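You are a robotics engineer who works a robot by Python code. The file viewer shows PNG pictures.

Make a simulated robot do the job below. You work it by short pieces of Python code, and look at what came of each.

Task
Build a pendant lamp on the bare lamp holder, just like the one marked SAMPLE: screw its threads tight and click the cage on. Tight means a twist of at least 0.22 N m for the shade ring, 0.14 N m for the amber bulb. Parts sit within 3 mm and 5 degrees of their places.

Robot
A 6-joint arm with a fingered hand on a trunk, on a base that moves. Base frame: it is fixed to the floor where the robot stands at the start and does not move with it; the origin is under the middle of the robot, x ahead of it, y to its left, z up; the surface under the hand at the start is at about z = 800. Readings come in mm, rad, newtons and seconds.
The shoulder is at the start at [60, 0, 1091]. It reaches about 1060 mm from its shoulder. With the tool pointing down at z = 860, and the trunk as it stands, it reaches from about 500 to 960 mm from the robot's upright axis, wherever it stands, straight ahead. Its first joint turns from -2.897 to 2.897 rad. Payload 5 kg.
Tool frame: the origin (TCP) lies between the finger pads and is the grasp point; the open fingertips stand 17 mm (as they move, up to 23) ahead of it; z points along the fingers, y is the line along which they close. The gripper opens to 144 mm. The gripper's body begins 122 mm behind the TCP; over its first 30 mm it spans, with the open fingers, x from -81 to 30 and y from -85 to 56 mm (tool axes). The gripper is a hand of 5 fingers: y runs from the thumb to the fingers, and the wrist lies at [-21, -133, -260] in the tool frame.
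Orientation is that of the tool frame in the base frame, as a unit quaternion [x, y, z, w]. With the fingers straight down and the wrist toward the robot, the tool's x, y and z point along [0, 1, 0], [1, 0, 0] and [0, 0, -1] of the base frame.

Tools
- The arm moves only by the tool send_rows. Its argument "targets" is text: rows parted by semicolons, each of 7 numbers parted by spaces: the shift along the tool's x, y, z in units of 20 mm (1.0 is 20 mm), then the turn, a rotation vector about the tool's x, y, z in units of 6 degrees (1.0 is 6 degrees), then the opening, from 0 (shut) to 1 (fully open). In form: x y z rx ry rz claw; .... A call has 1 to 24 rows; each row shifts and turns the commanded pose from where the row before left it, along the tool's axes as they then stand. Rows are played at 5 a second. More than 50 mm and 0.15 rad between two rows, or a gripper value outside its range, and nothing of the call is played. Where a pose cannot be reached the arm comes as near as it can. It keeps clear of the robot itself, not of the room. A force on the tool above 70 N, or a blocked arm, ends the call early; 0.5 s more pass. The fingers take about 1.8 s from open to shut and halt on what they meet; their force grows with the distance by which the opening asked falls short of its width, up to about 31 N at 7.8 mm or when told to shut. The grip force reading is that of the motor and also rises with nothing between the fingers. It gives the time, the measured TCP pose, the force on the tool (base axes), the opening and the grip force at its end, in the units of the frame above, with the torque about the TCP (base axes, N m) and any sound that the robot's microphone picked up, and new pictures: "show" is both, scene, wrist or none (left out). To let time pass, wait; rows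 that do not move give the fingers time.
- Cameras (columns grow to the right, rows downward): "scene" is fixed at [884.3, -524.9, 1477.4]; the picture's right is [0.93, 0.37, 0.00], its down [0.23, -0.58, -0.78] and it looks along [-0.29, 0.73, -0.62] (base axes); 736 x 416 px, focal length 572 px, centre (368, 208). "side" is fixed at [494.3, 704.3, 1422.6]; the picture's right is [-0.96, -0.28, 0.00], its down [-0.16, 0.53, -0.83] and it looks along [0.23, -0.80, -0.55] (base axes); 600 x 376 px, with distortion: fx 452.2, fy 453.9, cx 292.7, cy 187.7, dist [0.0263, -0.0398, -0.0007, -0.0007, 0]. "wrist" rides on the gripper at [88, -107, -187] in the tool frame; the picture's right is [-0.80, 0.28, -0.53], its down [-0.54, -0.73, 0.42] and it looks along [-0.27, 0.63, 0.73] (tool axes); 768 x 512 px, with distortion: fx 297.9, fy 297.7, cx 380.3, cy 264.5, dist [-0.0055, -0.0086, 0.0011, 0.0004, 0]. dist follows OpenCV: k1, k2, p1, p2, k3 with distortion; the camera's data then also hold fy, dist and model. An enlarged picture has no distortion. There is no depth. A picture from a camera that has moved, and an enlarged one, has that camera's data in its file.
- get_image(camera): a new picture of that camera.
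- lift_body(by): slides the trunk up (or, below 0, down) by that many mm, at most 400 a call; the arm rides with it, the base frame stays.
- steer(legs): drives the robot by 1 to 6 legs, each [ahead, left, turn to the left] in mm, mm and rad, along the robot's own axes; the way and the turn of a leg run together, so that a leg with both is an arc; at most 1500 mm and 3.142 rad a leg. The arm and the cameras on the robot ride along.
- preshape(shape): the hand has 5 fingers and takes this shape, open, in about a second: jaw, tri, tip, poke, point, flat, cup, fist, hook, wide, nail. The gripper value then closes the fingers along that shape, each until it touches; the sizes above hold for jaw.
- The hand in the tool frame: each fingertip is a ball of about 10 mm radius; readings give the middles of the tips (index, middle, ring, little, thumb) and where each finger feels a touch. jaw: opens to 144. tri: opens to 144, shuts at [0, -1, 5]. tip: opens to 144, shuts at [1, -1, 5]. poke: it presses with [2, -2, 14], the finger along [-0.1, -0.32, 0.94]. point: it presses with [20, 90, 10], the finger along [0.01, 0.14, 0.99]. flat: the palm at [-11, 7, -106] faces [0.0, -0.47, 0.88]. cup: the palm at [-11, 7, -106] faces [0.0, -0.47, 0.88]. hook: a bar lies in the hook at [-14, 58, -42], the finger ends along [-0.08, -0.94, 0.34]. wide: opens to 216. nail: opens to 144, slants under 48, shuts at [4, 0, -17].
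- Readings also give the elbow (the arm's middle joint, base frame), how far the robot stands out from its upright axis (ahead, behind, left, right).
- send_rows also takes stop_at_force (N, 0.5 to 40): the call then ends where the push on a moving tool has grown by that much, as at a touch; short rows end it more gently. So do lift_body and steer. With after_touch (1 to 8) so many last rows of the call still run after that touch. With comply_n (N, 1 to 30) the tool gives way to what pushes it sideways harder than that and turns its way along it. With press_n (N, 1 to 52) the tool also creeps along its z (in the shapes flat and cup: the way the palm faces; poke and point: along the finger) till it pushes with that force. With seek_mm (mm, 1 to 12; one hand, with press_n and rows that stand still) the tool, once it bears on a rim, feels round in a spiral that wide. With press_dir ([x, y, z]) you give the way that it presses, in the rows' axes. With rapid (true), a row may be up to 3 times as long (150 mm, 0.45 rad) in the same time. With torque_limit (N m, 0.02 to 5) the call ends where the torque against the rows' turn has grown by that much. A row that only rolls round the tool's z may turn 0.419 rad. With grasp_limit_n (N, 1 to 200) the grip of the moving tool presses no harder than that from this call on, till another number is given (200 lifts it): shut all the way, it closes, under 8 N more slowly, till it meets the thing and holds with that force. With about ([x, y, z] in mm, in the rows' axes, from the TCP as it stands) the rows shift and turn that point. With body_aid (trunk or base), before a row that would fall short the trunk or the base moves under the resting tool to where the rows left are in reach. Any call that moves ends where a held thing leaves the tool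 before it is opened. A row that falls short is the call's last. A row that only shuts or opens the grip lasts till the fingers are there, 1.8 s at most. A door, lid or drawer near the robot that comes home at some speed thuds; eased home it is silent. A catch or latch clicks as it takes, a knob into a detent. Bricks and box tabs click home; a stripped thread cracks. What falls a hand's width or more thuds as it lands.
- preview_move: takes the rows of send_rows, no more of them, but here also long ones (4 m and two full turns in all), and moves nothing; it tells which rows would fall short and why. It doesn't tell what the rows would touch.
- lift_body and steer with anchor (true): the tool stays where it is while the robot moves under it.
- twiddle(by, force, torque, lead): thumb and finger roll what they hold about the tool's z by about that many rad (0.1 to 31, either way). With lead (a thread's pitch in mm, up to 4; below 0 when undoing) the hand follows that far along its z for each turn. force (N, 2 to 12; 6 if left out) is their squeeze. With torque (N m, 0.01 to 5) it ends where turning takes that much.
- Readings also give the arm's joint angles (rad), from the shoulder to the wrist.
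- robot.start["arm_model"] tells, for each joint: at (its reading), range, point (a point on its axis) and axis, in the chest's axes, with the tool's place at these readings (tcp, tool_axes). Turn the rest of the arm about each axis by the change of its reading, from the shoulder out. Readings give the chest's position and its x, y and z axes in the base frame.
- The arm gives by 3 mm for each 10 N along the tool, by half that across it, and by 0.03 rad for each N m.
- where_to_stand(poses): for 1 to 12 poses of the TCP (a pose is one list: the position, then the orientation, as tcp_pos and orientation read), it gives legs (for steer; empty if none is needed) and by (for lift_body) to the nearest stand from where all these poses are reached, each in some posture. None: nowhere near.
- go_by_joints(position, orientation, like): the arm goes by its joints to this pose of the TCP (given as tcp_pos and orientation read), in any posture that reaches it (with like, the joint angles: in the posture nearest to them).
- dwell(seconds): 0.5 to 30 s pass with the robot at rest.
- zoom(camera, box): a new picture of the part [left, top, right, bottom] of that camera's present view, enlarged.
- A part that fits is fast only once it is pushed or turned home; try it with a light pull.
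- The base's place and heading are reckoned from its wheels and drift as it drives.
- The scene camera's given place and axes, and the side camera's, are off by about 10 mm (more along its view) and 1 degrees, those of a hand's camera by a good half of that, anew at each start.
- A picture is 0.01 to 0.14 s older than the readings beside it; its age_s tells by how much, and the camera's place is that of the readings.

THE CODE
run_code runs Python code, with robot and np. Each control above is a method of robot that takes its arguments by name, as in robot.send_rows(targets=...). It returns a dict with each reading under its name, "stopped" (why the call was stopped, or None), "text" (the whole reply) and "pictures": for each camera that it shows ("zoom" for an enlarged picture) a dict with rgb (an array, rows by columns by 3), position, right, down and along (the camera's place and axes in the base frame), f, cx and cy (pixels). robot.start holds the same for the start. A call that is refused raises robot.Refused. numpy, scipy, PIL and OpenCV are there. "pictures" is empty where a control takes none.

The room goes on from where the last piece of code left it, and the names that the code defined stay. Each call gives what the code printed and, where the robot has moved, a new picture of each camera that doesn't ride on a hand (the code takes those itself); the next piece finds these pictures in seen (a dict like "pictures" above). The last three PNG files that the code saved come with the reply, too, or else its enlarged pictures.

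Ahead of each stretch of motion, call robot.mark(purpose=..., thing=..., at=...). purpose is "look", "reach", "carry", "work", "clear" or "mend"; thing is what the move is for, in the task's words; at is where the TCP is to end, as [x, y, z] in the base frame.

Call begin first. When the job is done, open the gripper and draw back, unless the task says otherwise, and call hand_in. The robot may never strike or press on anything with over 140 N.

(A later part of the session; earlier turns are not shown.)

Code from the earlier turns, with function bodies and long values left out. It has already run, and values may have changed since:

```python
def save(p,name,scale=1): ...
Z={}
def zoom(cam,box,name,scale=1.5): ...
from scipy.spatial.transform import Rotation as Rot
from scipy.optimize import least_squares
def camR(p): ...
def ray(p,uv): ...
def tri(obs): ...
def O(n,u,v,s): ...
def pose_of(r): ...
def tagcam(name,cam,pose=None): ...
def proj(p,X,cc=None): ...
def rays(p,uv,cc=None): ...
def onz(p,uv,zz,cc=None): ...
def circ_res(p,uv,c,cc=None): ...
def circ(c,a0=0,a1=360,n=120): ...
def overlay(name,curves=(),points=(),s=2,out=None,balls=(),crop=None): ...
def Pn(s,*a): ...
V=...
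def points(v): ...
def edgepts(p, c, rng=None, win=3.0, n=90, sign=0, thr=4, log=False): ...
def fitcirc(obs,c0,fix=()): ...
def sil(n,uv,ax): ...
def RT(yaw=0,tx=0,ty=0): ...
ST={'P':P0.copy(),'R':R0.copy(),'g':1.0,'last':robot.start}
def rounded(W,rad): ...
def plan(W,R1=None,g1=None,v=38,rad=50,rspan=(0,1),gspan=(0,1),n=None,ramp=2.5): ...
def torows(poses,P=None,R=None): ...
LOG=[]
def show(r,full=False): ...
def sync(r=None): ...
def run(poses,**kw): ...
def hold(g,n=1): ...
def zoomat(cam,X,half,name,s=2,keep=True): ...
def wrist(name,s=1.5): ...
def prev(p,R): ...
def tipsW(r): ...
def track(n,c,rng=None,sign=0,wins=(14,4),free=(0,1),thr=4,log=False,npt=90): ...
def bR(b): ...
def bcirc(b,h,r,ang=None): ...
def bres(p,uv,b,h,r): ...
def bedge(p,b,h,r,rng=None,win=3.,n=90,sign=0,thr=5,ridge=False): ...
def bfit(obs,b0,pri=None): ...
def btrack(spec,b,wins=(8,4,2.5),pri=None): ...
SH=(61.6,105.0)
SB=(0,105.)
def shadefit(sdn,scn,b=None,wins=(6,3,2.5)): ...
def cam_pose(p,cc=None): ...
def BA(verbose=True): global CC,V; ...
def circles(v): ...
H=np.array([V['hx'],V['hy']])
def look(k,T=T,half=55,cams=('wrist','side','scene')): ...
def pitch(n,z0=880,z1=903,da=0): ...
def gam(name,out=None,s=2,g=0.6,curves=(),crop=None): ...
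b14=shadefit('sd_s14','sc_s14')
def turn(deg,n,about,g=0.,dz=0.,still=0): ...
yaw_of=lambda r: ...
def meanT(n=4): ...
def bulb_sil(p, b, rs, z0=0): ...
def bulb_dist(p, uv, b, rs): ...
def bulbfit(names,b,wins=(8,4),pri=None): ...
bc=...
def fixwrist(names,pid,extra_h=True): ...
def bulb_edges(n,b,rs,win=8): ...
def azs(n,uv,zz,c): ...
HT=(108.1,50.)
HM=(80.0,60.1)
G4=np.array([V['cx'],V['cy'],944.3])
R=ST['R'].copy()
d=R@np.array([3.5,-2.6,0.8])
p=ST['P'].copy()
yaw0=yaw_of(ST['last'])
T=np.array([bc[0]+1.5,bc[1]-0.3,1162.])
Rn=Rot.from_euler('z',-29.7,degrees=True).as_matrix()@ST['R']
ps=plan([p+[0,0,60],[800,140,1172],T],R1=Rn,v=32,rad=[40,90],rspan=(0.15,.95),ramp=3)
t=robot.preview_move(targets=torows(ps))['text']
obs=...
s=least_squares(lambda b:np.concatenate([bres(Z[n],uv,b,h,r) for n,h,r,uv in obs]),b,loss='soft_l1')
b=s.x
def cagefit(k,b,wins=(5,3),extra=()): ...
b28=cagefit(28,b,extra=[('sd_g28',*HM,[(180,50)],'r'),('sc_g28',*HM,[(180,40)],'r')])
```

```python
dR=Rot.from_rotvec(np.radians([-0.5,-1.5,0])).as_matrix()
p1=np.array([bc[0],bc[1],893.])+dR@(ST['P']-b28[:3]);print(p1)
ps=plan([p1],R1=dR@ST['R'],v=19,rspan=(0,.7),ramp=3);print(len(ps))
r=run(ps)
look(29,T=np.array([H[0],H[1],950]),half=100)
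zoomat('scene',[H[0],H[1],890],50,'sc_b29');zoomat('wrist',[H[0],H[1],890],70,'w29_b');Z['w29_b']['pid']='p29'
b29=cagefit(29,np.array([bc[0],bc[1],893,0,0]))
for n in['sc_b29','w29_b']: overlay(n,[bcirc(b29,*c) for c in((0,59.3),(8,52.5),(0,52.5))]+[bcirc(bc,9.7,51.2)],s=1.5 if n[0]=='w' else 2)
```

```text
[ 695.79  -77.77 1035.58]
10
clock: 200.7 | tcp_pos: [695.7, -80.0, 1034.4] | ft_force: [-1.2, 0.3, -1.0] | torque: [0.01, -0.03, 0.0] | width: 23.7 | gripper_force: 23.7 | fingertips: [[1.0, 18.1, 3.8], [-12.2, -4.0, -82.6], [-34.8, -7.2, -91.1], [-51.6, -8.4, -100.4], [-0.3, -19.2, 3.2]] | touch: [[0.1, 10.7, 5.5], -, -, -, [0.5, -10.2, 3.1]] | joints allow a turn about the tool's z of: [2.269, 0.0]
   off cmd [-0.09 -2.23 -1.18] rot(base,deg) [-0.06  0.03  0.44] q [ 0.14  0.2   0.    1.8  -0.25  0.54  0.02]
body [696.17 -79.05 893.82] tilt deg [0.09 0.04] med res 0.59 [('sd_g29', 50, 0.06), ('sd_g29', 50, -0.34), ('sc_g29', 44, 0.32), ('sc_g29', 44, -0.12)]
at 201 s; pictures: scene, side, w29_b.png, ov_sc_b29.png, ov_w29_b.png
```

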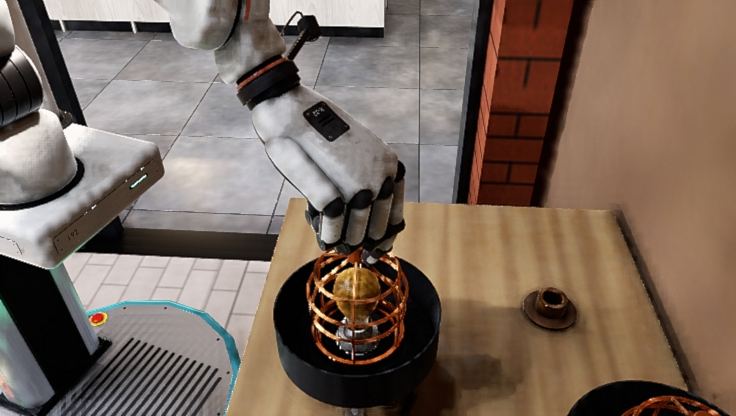

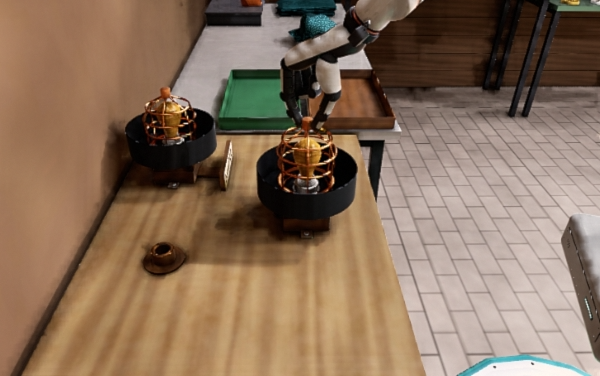

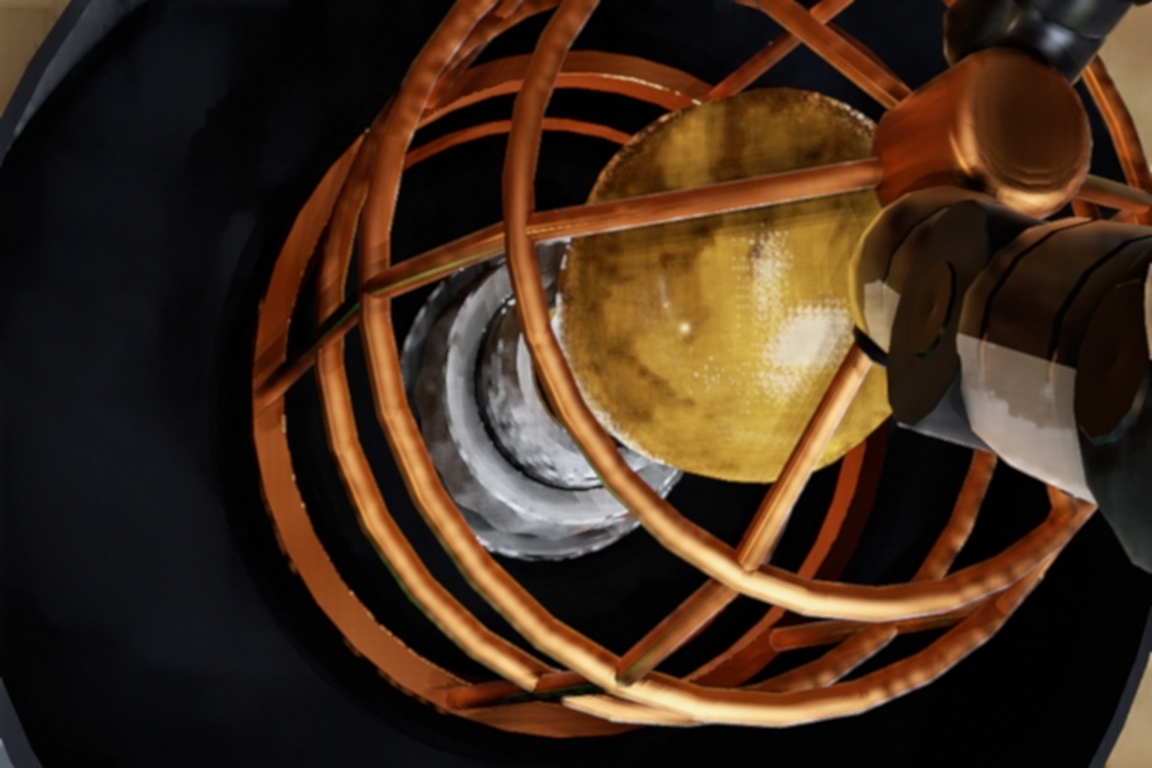

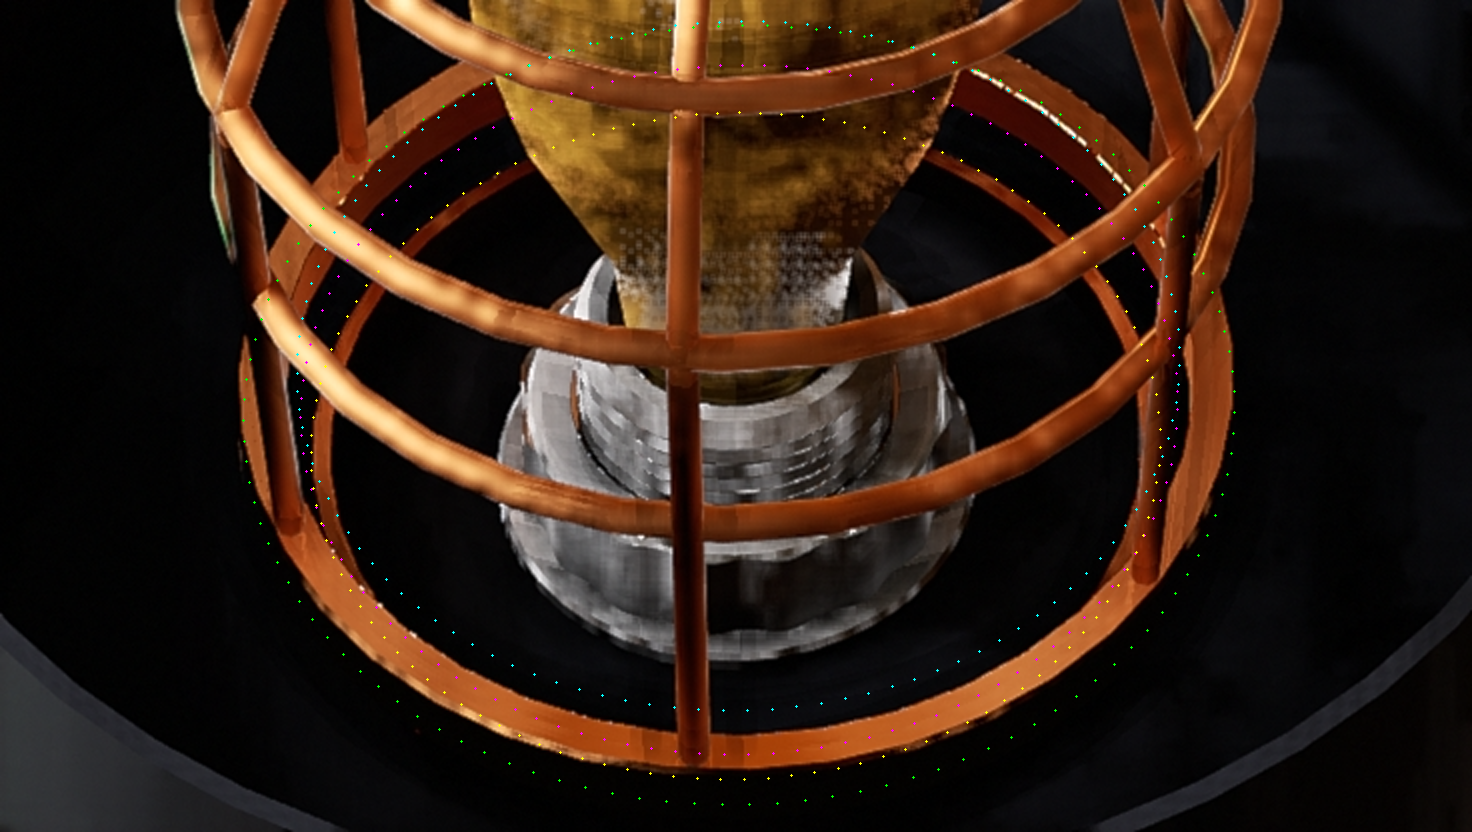

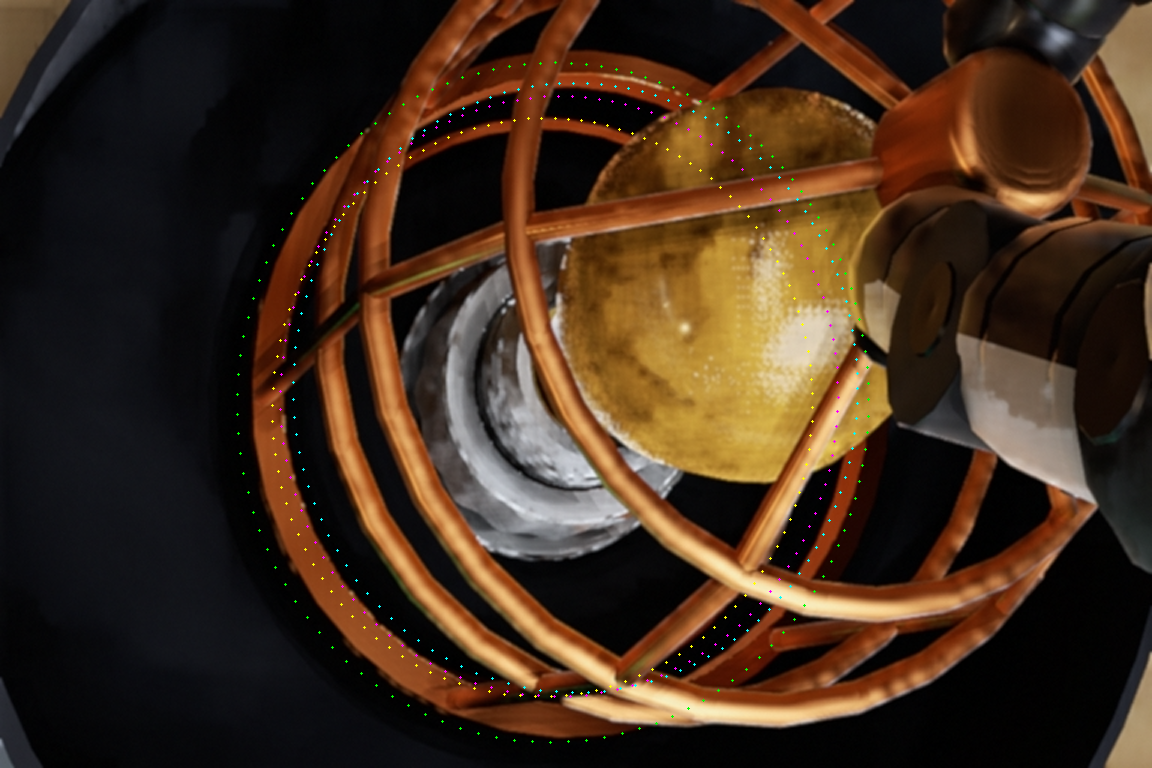

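```python
robot.mark(purpose='work',thing='cage',at=[695,-79,1020])
p=ST['P']+[-0.7,0.4,0];R=ST['R'].copy()
ps=[(p-[0,0,d],R,0.) for d in [2,5,7.5,9.5,11,12.5,14,15.5,17,18.5,20,21.5,23]]
r=run(ps,stop_at_force=20)
print(r['text'])
look(30,T=np.array([H[0],H[1],950]),half=100)
b30=cagefit(30,np.array([bc[0],bc[1],880,0,0]),wins=(7,3))
```

```text
clock: 203.6 | tcp_pos: [695.2, -78.1, 1020.0] | ft_force: [-3.9, 0.2, 16.8] | torque: [0.01, 0.12, -0.03] | width: 23.9 | gripper_force: 24.1 | fingertips: [[0.3, 16.6, 4.8], [-12.2, -4.0, -82.6], [-34.8, -7.2, -91.1], [-51.6, -8.4, -100.4], [-0.3, -19.2, 3.2]] | touch: [[1.6, 13.1, 6.3], -, -, -, [1.6, -12.9, 6.0]] | joints allow a turn about the tool's z of: [0.0, 0.0] | heard: snap
   off cmd [ 0.11 -0.73  7.42] rot(base,deg) [-0.11 -0.45  0.44] q [ 0.14  0.21  0.    1.83 -0.25  0.49  0.05]
clock: 203.6
tcp_pos: [695.2, -78.1, 1020.0]
orientation: [0.779, 0.626, 0.011, 0.015]
ft_force: [-3.9, 0.2, 16.8]
torque: [0.01, 0.12, -0.03]
width: 23.9
gripper_force: 24.1
shape: tip
fingertips: [[0.3, 16.6, 4.8], [-12.2, -4.0, -82.6], [-34.8, -7.2, -91.1], [-51.6, -8.4, -100.4], [-0.3, -19.2, 3.2]]
touch: [[1.6, 13.1, 6.3], -, -, -, [1.6, -12.9, 6.0]]
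joint angles: [0.14, 0.215, 0.0, 1.829, -0.246, 0.487, 0.047]
elbow: [171.7, -15.5, 1429.7]
joints allow a turn about the tool's z of: [0.0, 0.0]
trunk travel left (down, up): [-500.0, 90.0]
robot x, y, heading: [1.9, 0.8, -0.001]
stands out: [755.0, 319.0, 319.0, 319.0]
chest position: [0.6, -0.2, 1091.9]
chest axes: [[1.0, 0.0, 0.0], [0.0, 1.0, -0.0004], [0.0, 0.0004, 1.0]]
heard: snap
body [695.08 -77.   879.89] tilt deg [ 0.44 -0.18] med res 0.57 [('sd_g30', 51, 0.09), ('sd_g30', 49, -0.42), ('sc_g30', 50, 0.05), ('sc_g30', 45, -0.09)]
at 204 s; pictures: scene, side, w30_z.png, sd_g30.png, sc_g30.png
```

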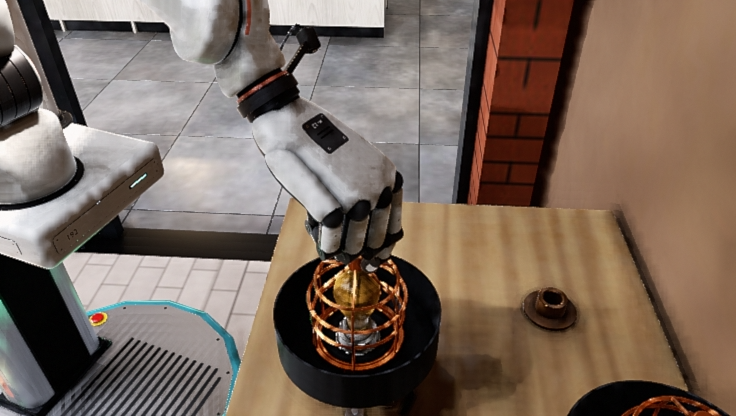

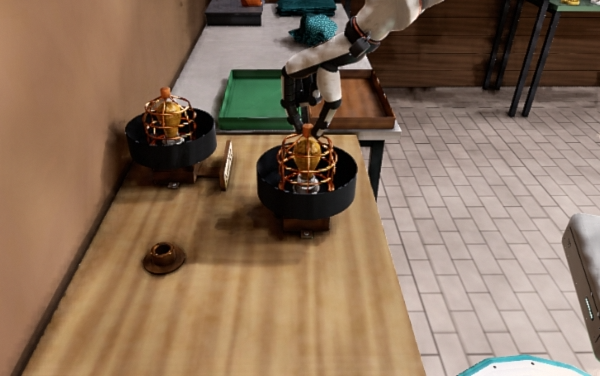

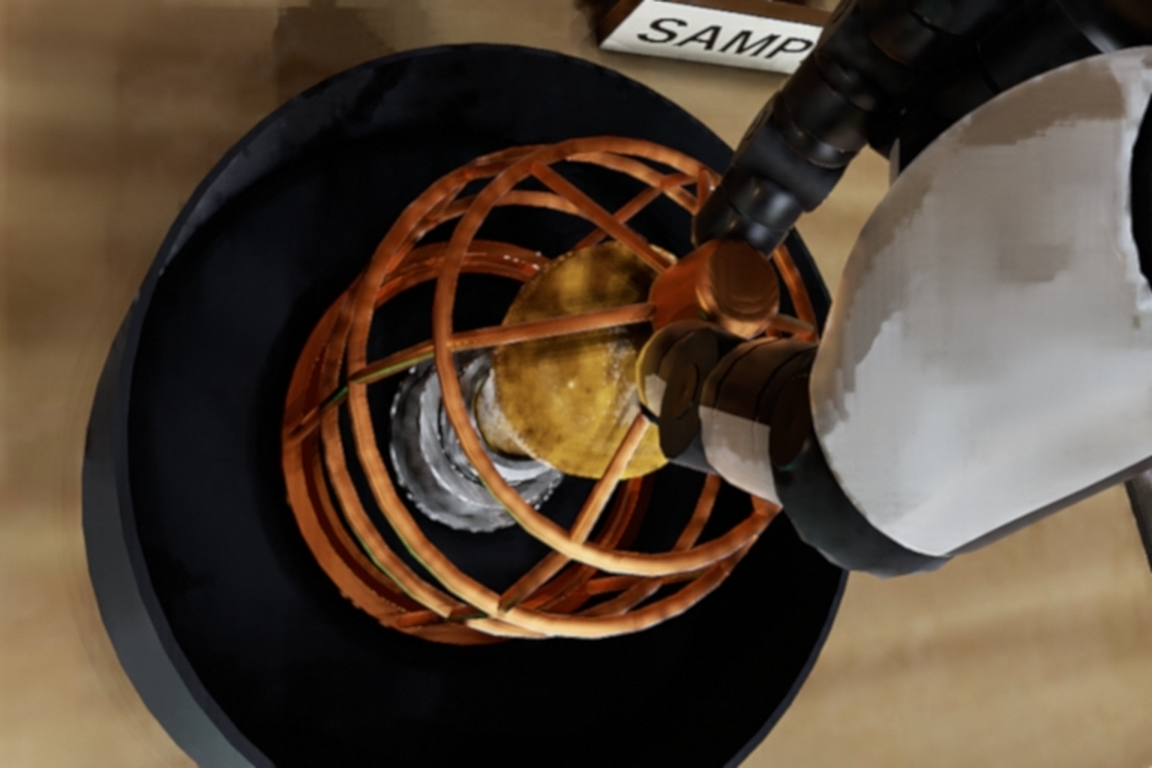

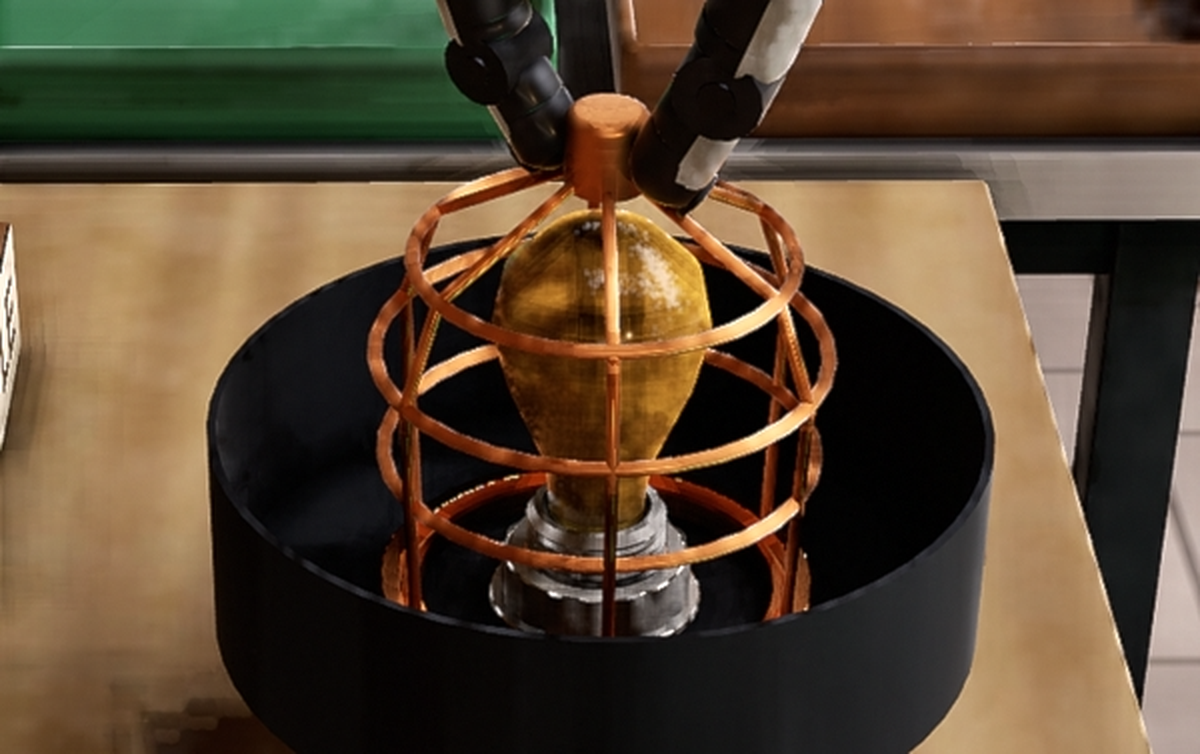

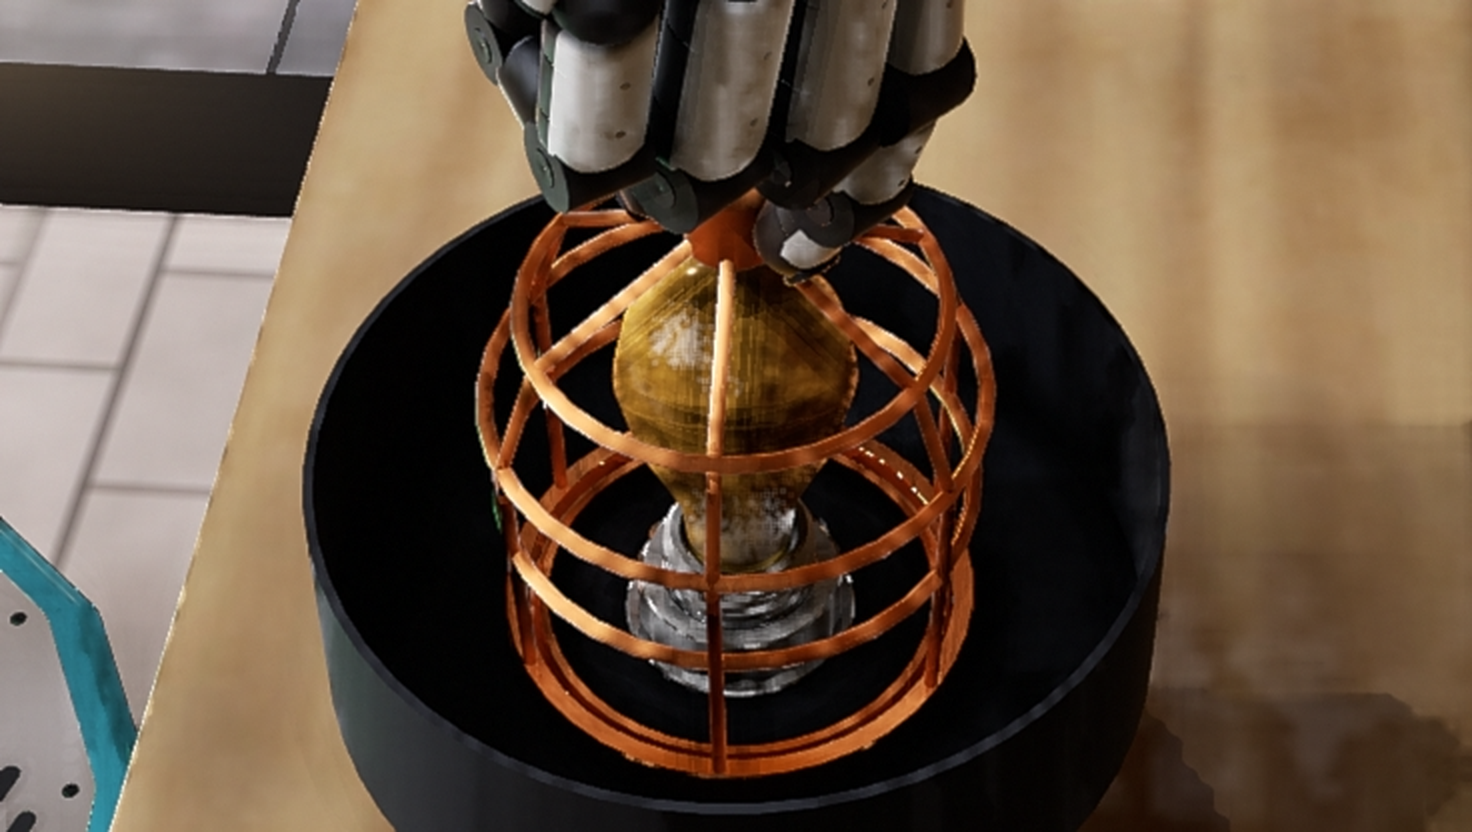

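```python
p=ST['P'].copy();R=ST['R'].copy()
r=run([(p+[0,0,d],R,0.) for d in [2.5,5,6.8,7.8,8.5,8.5,8.5]])
look(31,T=np.array([H[0],H[1],950]),half=100,cams=('side','scene'))
b31=cagefit(31,b30)
```

```text
clock: 205.1 | tcp_pos: [695.2, -78.3, 1020.3] | ft_force: [-1.9, 2.5, 2.5] | mean force: [-1.58, 3.05, 1.99] | torque: [0.04, -0.02, -0.01] | width: 23.7 | gripper_force: 24.7 | fingertips: [[0.3, 16.6, 4.8], [-12.2, -4.0, -82.6], [-34.8, -7.2, -91.1], [-51.6, -8.4, -100.4], [0.5, -18.9, 2.9]] | touch: [[1.1, 11.9, 4.6], -, -, -, [1.5, -11.1, 3.1]] | joints allow a turn about the tool's z of: [0.0, 0.0]
   off cmd [ 0.11 -0.93 -0.78] rot(base,deg) [ 0.02 -0.06  0.44] q [ 0.14  0.21  0.    1.82 -0.24  0.5   0.04]
body [695.17 -76.99 879.88] tilt deg [ 0.43 -0.21] med res 0.57 [('sd_g31', 53, 0.12), ('sd_g31', 49, -0.42), ('sc_g31', 52, 0.06), ('sc_g31', 44, 0.06)]
at 205 s; pictures: scene, side, sd_g31.png, sc_g31.png
```

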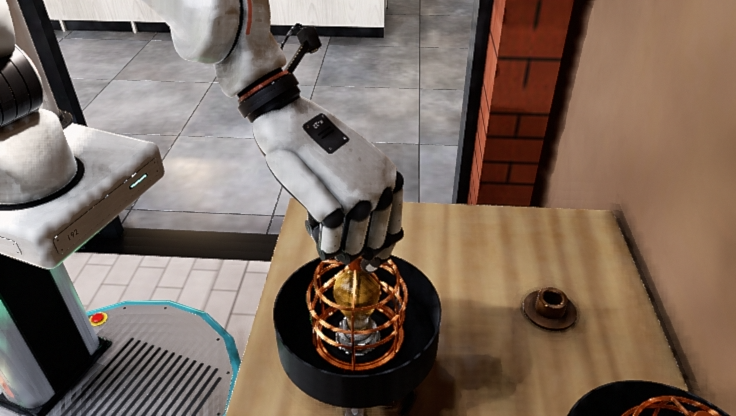

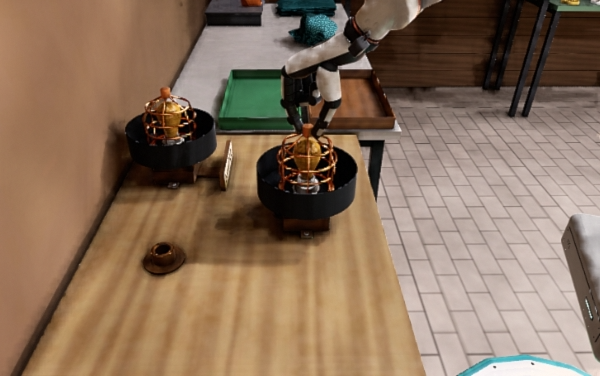

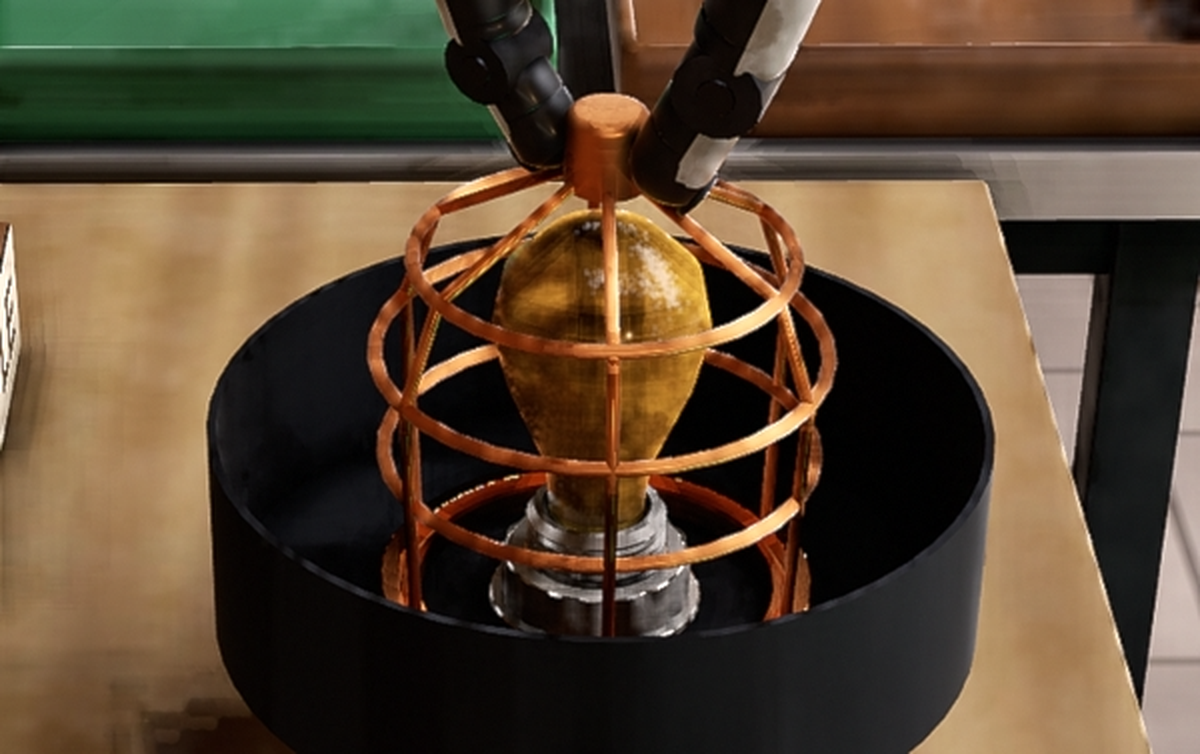

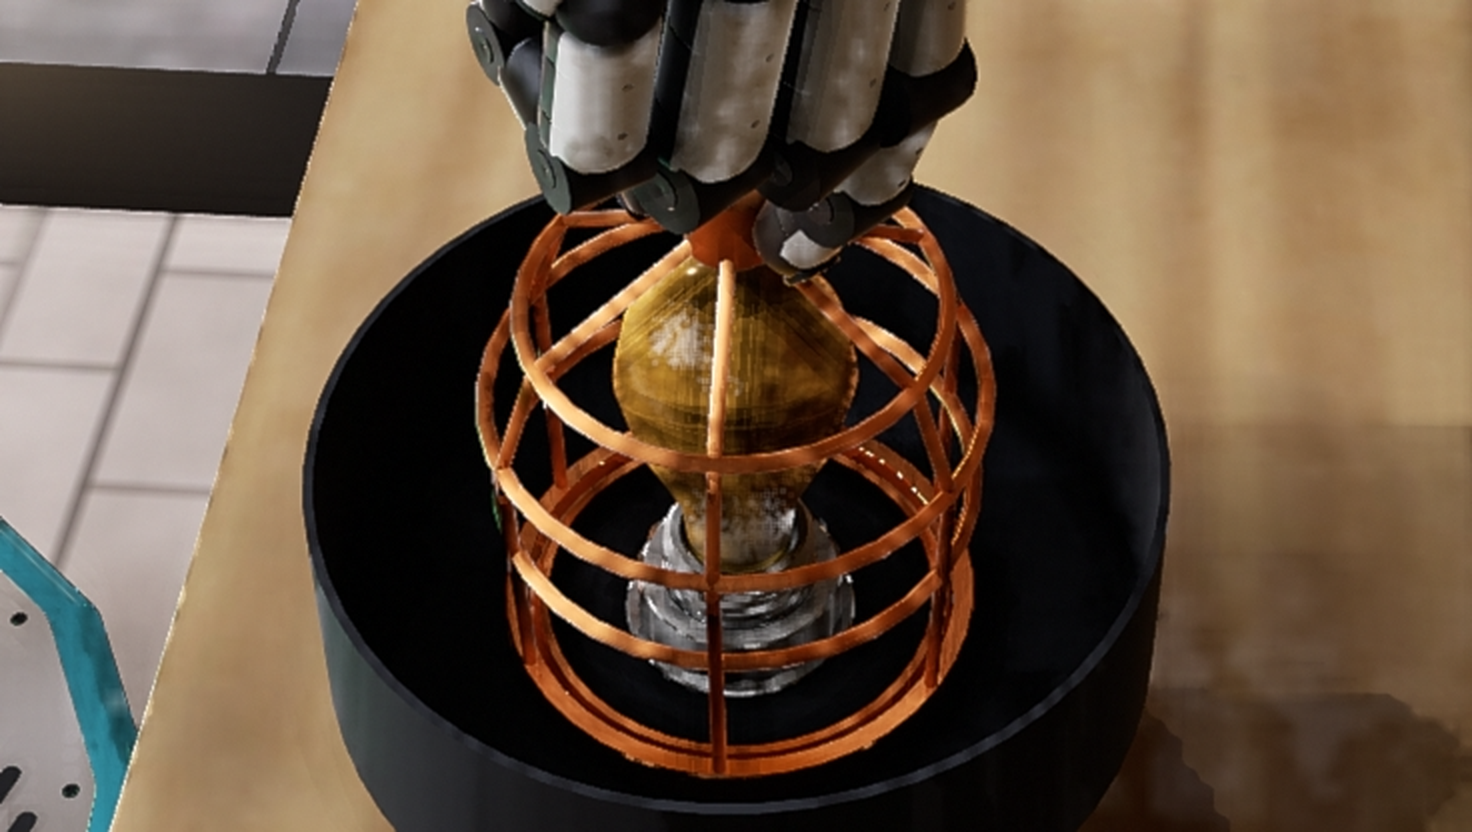

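```python
p=ST['P'].copy();R=ST['R'].copy()
r=run([(p+[0,0.4*d/3.5,d],R,0.) for d in [1.2,2.4,3.4,3.4,3.4,3.4]])
look(32,T=np.array([H[0],H[1],950]),half=100,cams=('side','scene'))
b32=cagefit(32,b30)
```

```text
clock: 206.4 | tcp_pos: [696.2, -77.5, 1022.5] | ft_force: [-0.2, 0.7, -5.2] | mean force: [-0.18, 0.97, -4.87] | torque: [-0.02, 0.02, -0.01] | width: 23.4 | gripper_force: 24.2 | fingertips: [[1.5, 17.7, 4.0], [-12.2, -4.0, -82.6], [-34.8, -7.2, -91.1], [-51.6, -8.4, -100.4], [0.5, -18.9, 2.9]] | touch: [[1.1, 10.9, 4.5], -, -, -, [0.5, -10.1, 2.9]] | joints allow a turn about the tool's z of: [0.0, 0.0]
   off cmd [ 1.11 -0.52 -1.98] rot(base,deg) [0.03 0.1  0.36] q [ 0.14  0.21  0.    1.82 -0.25  0.5   0.04]
body [695.04 -76.93 879.89] tilt deg [ 0.46 -0.15] med res 0.54 [('sd_g32', 53, 0.11), ('sd_g32', 49, -0.38), ('sc_g32', 50, 0.09), ('sc_g32', 42, -0.01)]
at 206 s; pictures: scene, side, sd_g32.png, sc_g32.png
```

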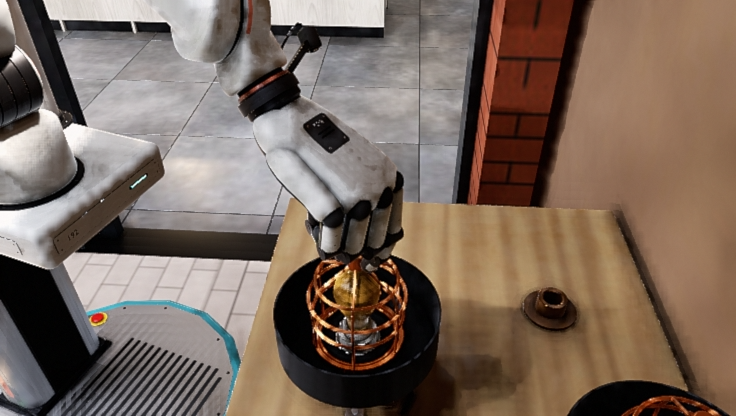

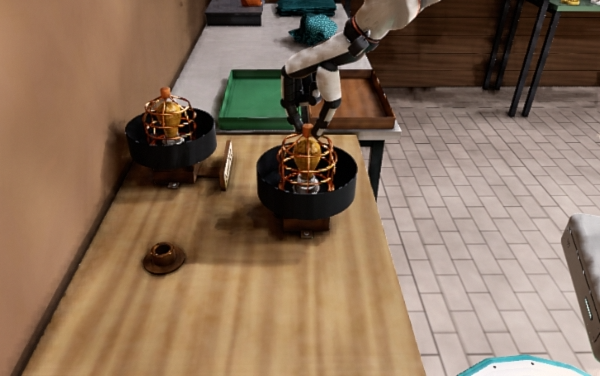

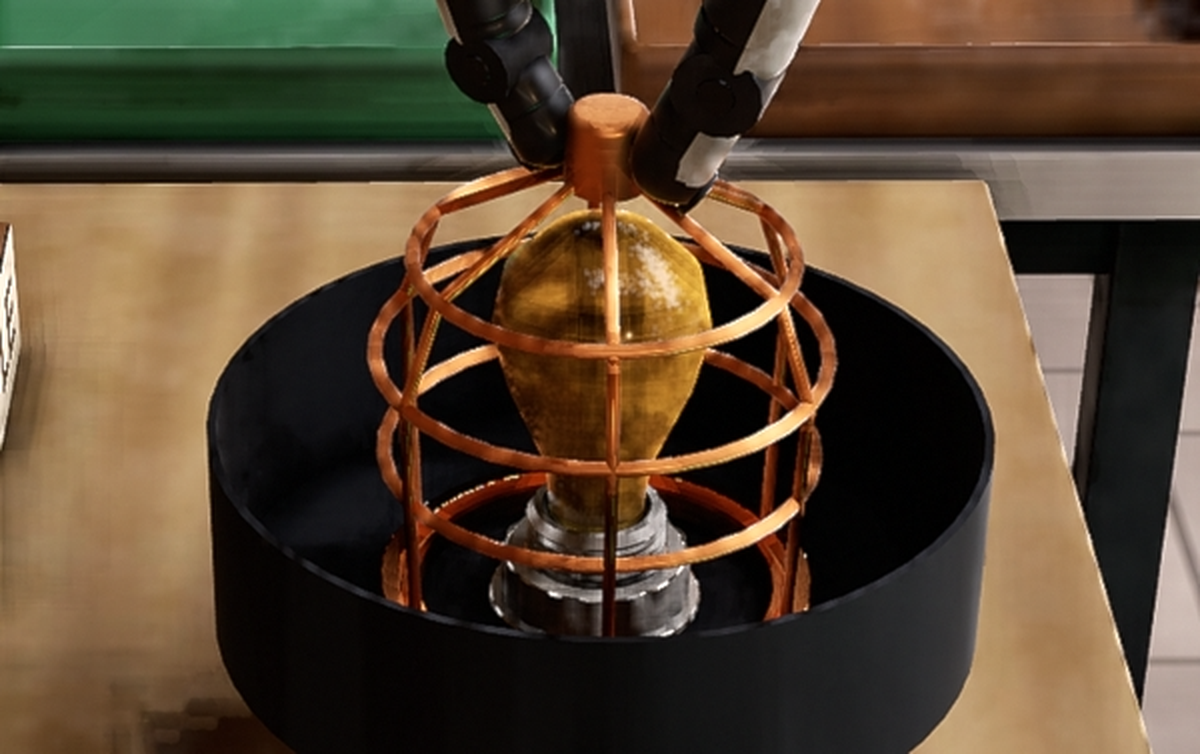

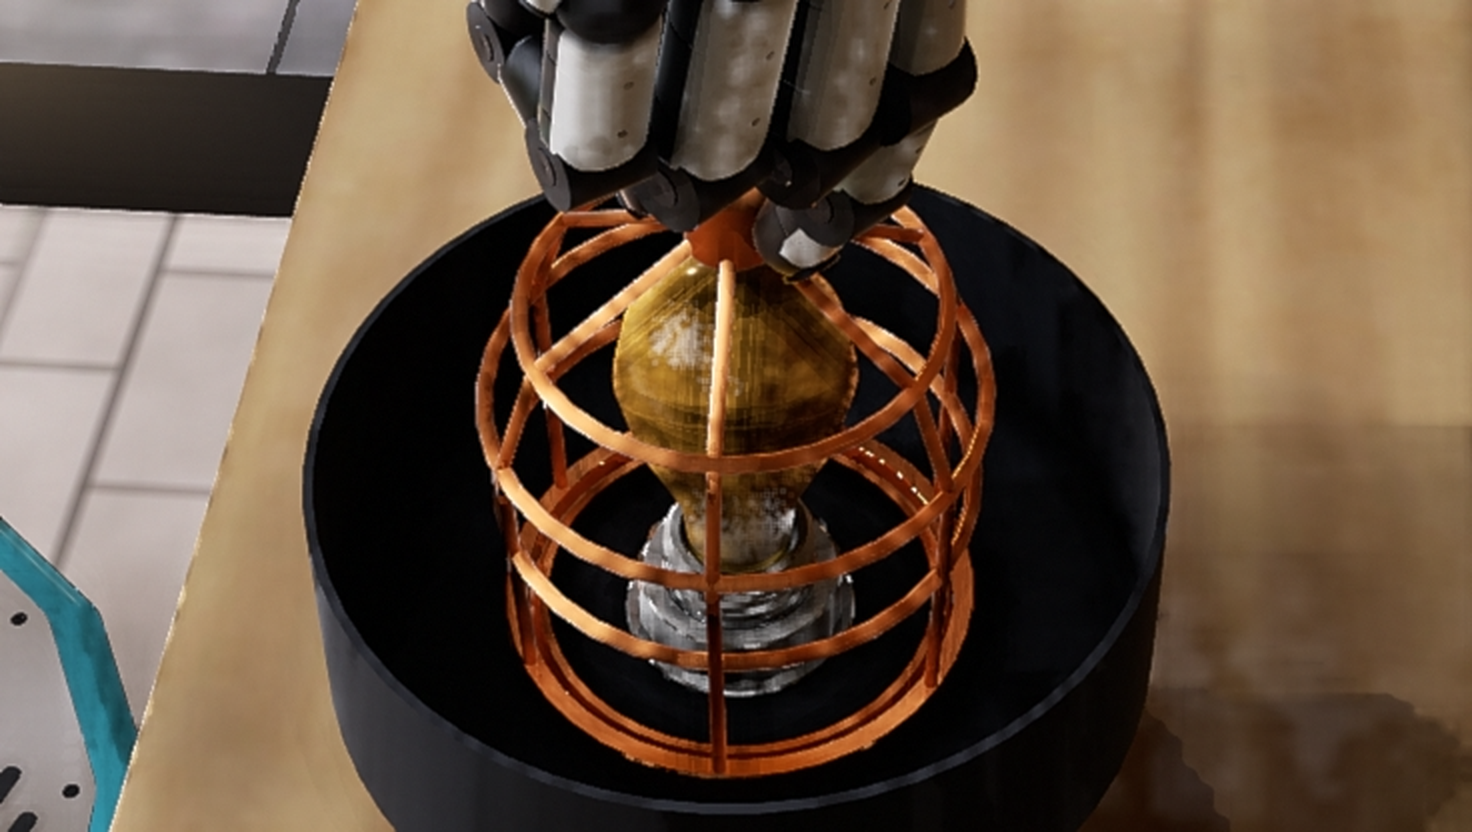

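```python
p=ST['P'].copy();R=ST['R'].copy()
E=np.array([630,-20,1160.])
robot.mark(purpose='clear',thing='cage',at=E.tolist())
ps=[(p-[0,0,1.5],R,0.18),(p-[0,0,1.5],R,0.27),(p,R,0.35)]
ST_=dict(ST);ST['P'],ST['g']=p,0.35
ps+=plan([p+[0,0,75],E],g1=1.0,v=28,rad=50);ST.update(ST_)
r=run(ps)
look(33,T=np.array([H[0],H[1],945]),half=115,cams=('wrist','side','scene'))
b33=cagefit(33,b30);s33=btrack([('sd_g33',*SH,[(140,20),(-140,20)],1),('sd_g33',*SB,[(0,70)],1),('sc_g33',*SH,[(130,25),(-130,25)],1),('sc_g33',*SB,[(0,60)],1)],b14,wins=(4,2.5))[0]
print('holder',H,V['h_zsh'])
```

```text
clock: 209.9 | tcp_pos: [629.6, -21.0, 1159.4] | ft_force: [0.1, 0.3, 0.5] | torque: [-0.04, 0.01, -0.03] | width: 129.5 | gripper_force: 0.1 | fingertips: [[0.1, 72.5, 5.8], [-13.1, -6.7, -67.1], [-34.4, -9.3, -78.8], [-51.1, -12.1, -87.9], [0.1, -74.7, 5.4]] | joints allow a turn about the tool's z of: [1.92, -2.094]
   off cmd [-0.4 -1.  -0.6] rot(base,deg) [-0.16 -0.2   0.43] q [ 0.03 -0.07  0.    1.8  -0.41  0.86  0.05]
body [694.89 -77.4  879.6 ] tilt deg [0.31 0.  ] med res 0.47 [('sd_g33', 54, 0.12), ('sd_g33', 50, -0.36), ('sc_g33', 55, -0.02), ('sc_g33', 44, -0.19)]
body [695.39 -78.61 876.15] tilt deg [0.25 0.12] med res 0.24 [('sd_g33', 19, -0.16), ('sd_g33', 20, -0.22), ('sc_g33', 24, -0.23), ('sc_g33', 12, -0.57)]
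holder [695.94 -79.84] 875.455895686362
at 210 s; pictures: scene, side, w33_z.png, sd_g33.png, sc_g33.png
```

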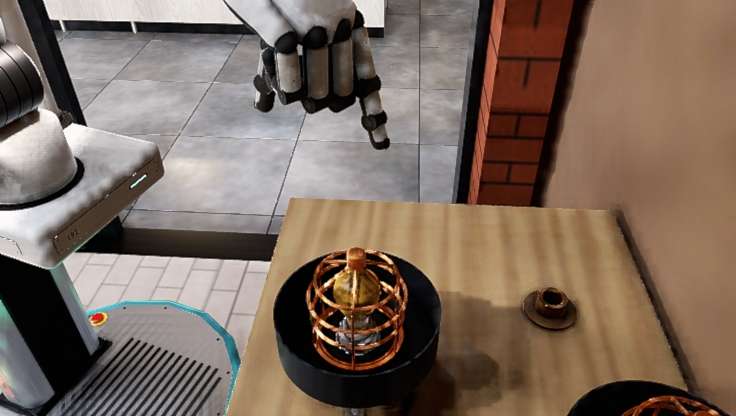

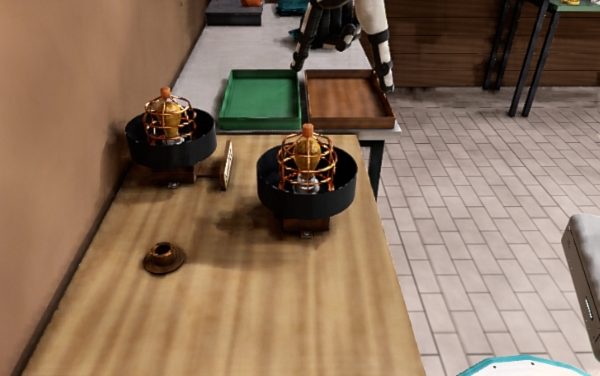

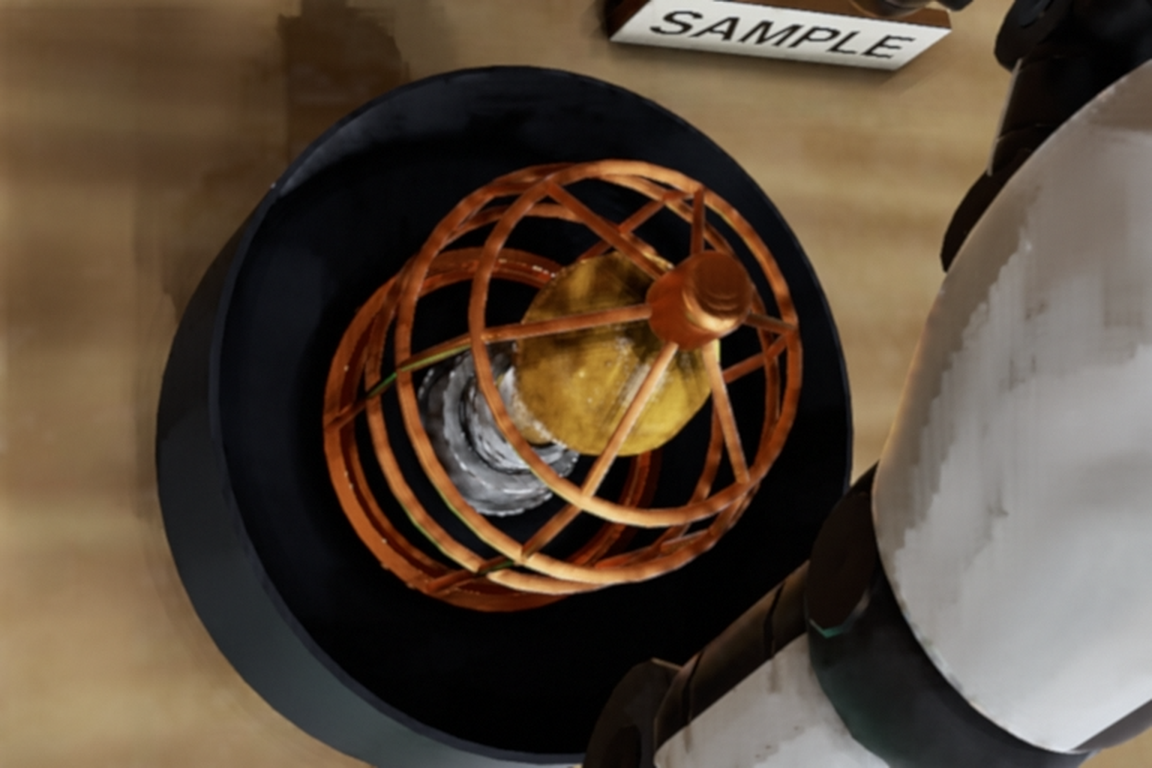

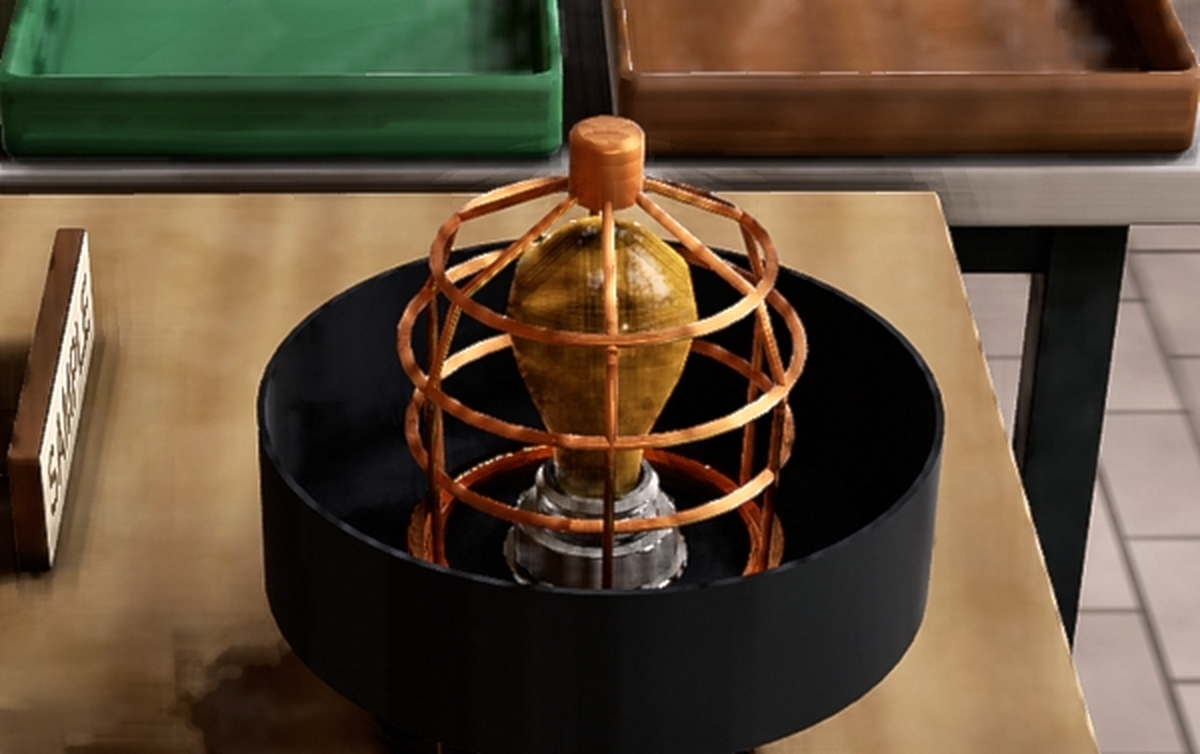

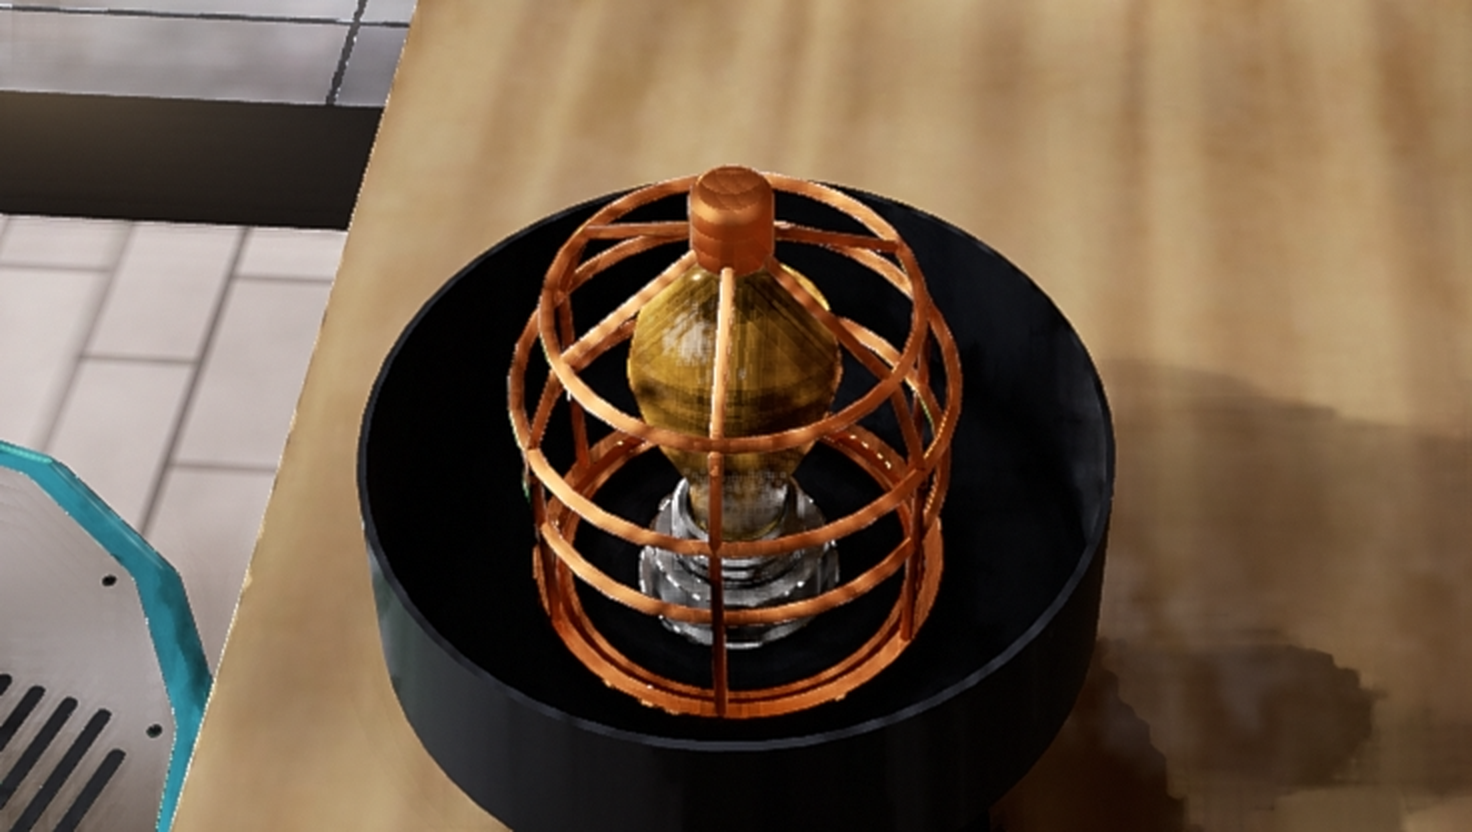

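```python
zoomat('scene',[H[0],H[1],885],55,'sc_fin')
bb_=np.array([695.4,-78.6,876.2,0,0.]);pr=np.array([5,5,.01,.0001,.0001])
for nm,h,r_,rd in[('collar',9.7,50.0,4),('cage base',9.7,57.0,9)]:
    b=bb_.copy()
    for w in(5,3):
        uv=bedge(Z['sc_fin'],b,h,r_,rng=[(0,75),(135,12),(-135,12)],win=w,ridge=rd,thr=8)
        c,e=fitcirc([('sc_fin',uv)],(b[0],b[1],876.2+h,r_),fix=(2,));b[:2]=c[:2];r_=c[3]
    print(nm,c,len(uv),e)
azs('sc_g33',Pn(2,717,443,905,358,898,245,585,231,560,365),b33[2]+108.1,(694.9,-78.0))
print([ (l['clock'],l.get('heard')) for l in LOG if l.get('heard')])
```

```text
collar [695.48 -78.7  885.9   49.63] 48 0.4487769499073244
cage base [694.81 -77.54 885.9   57.61] 30 0.746953698827767
sc_g33 [ -71.9   -3.6   46.8  168.1 -130.8] [50.4 50.  49.6 49.2 50.2] mod60 -10.4
[(203.6, 'snap')]
at 210 s; pictures: sc_fin.png
```

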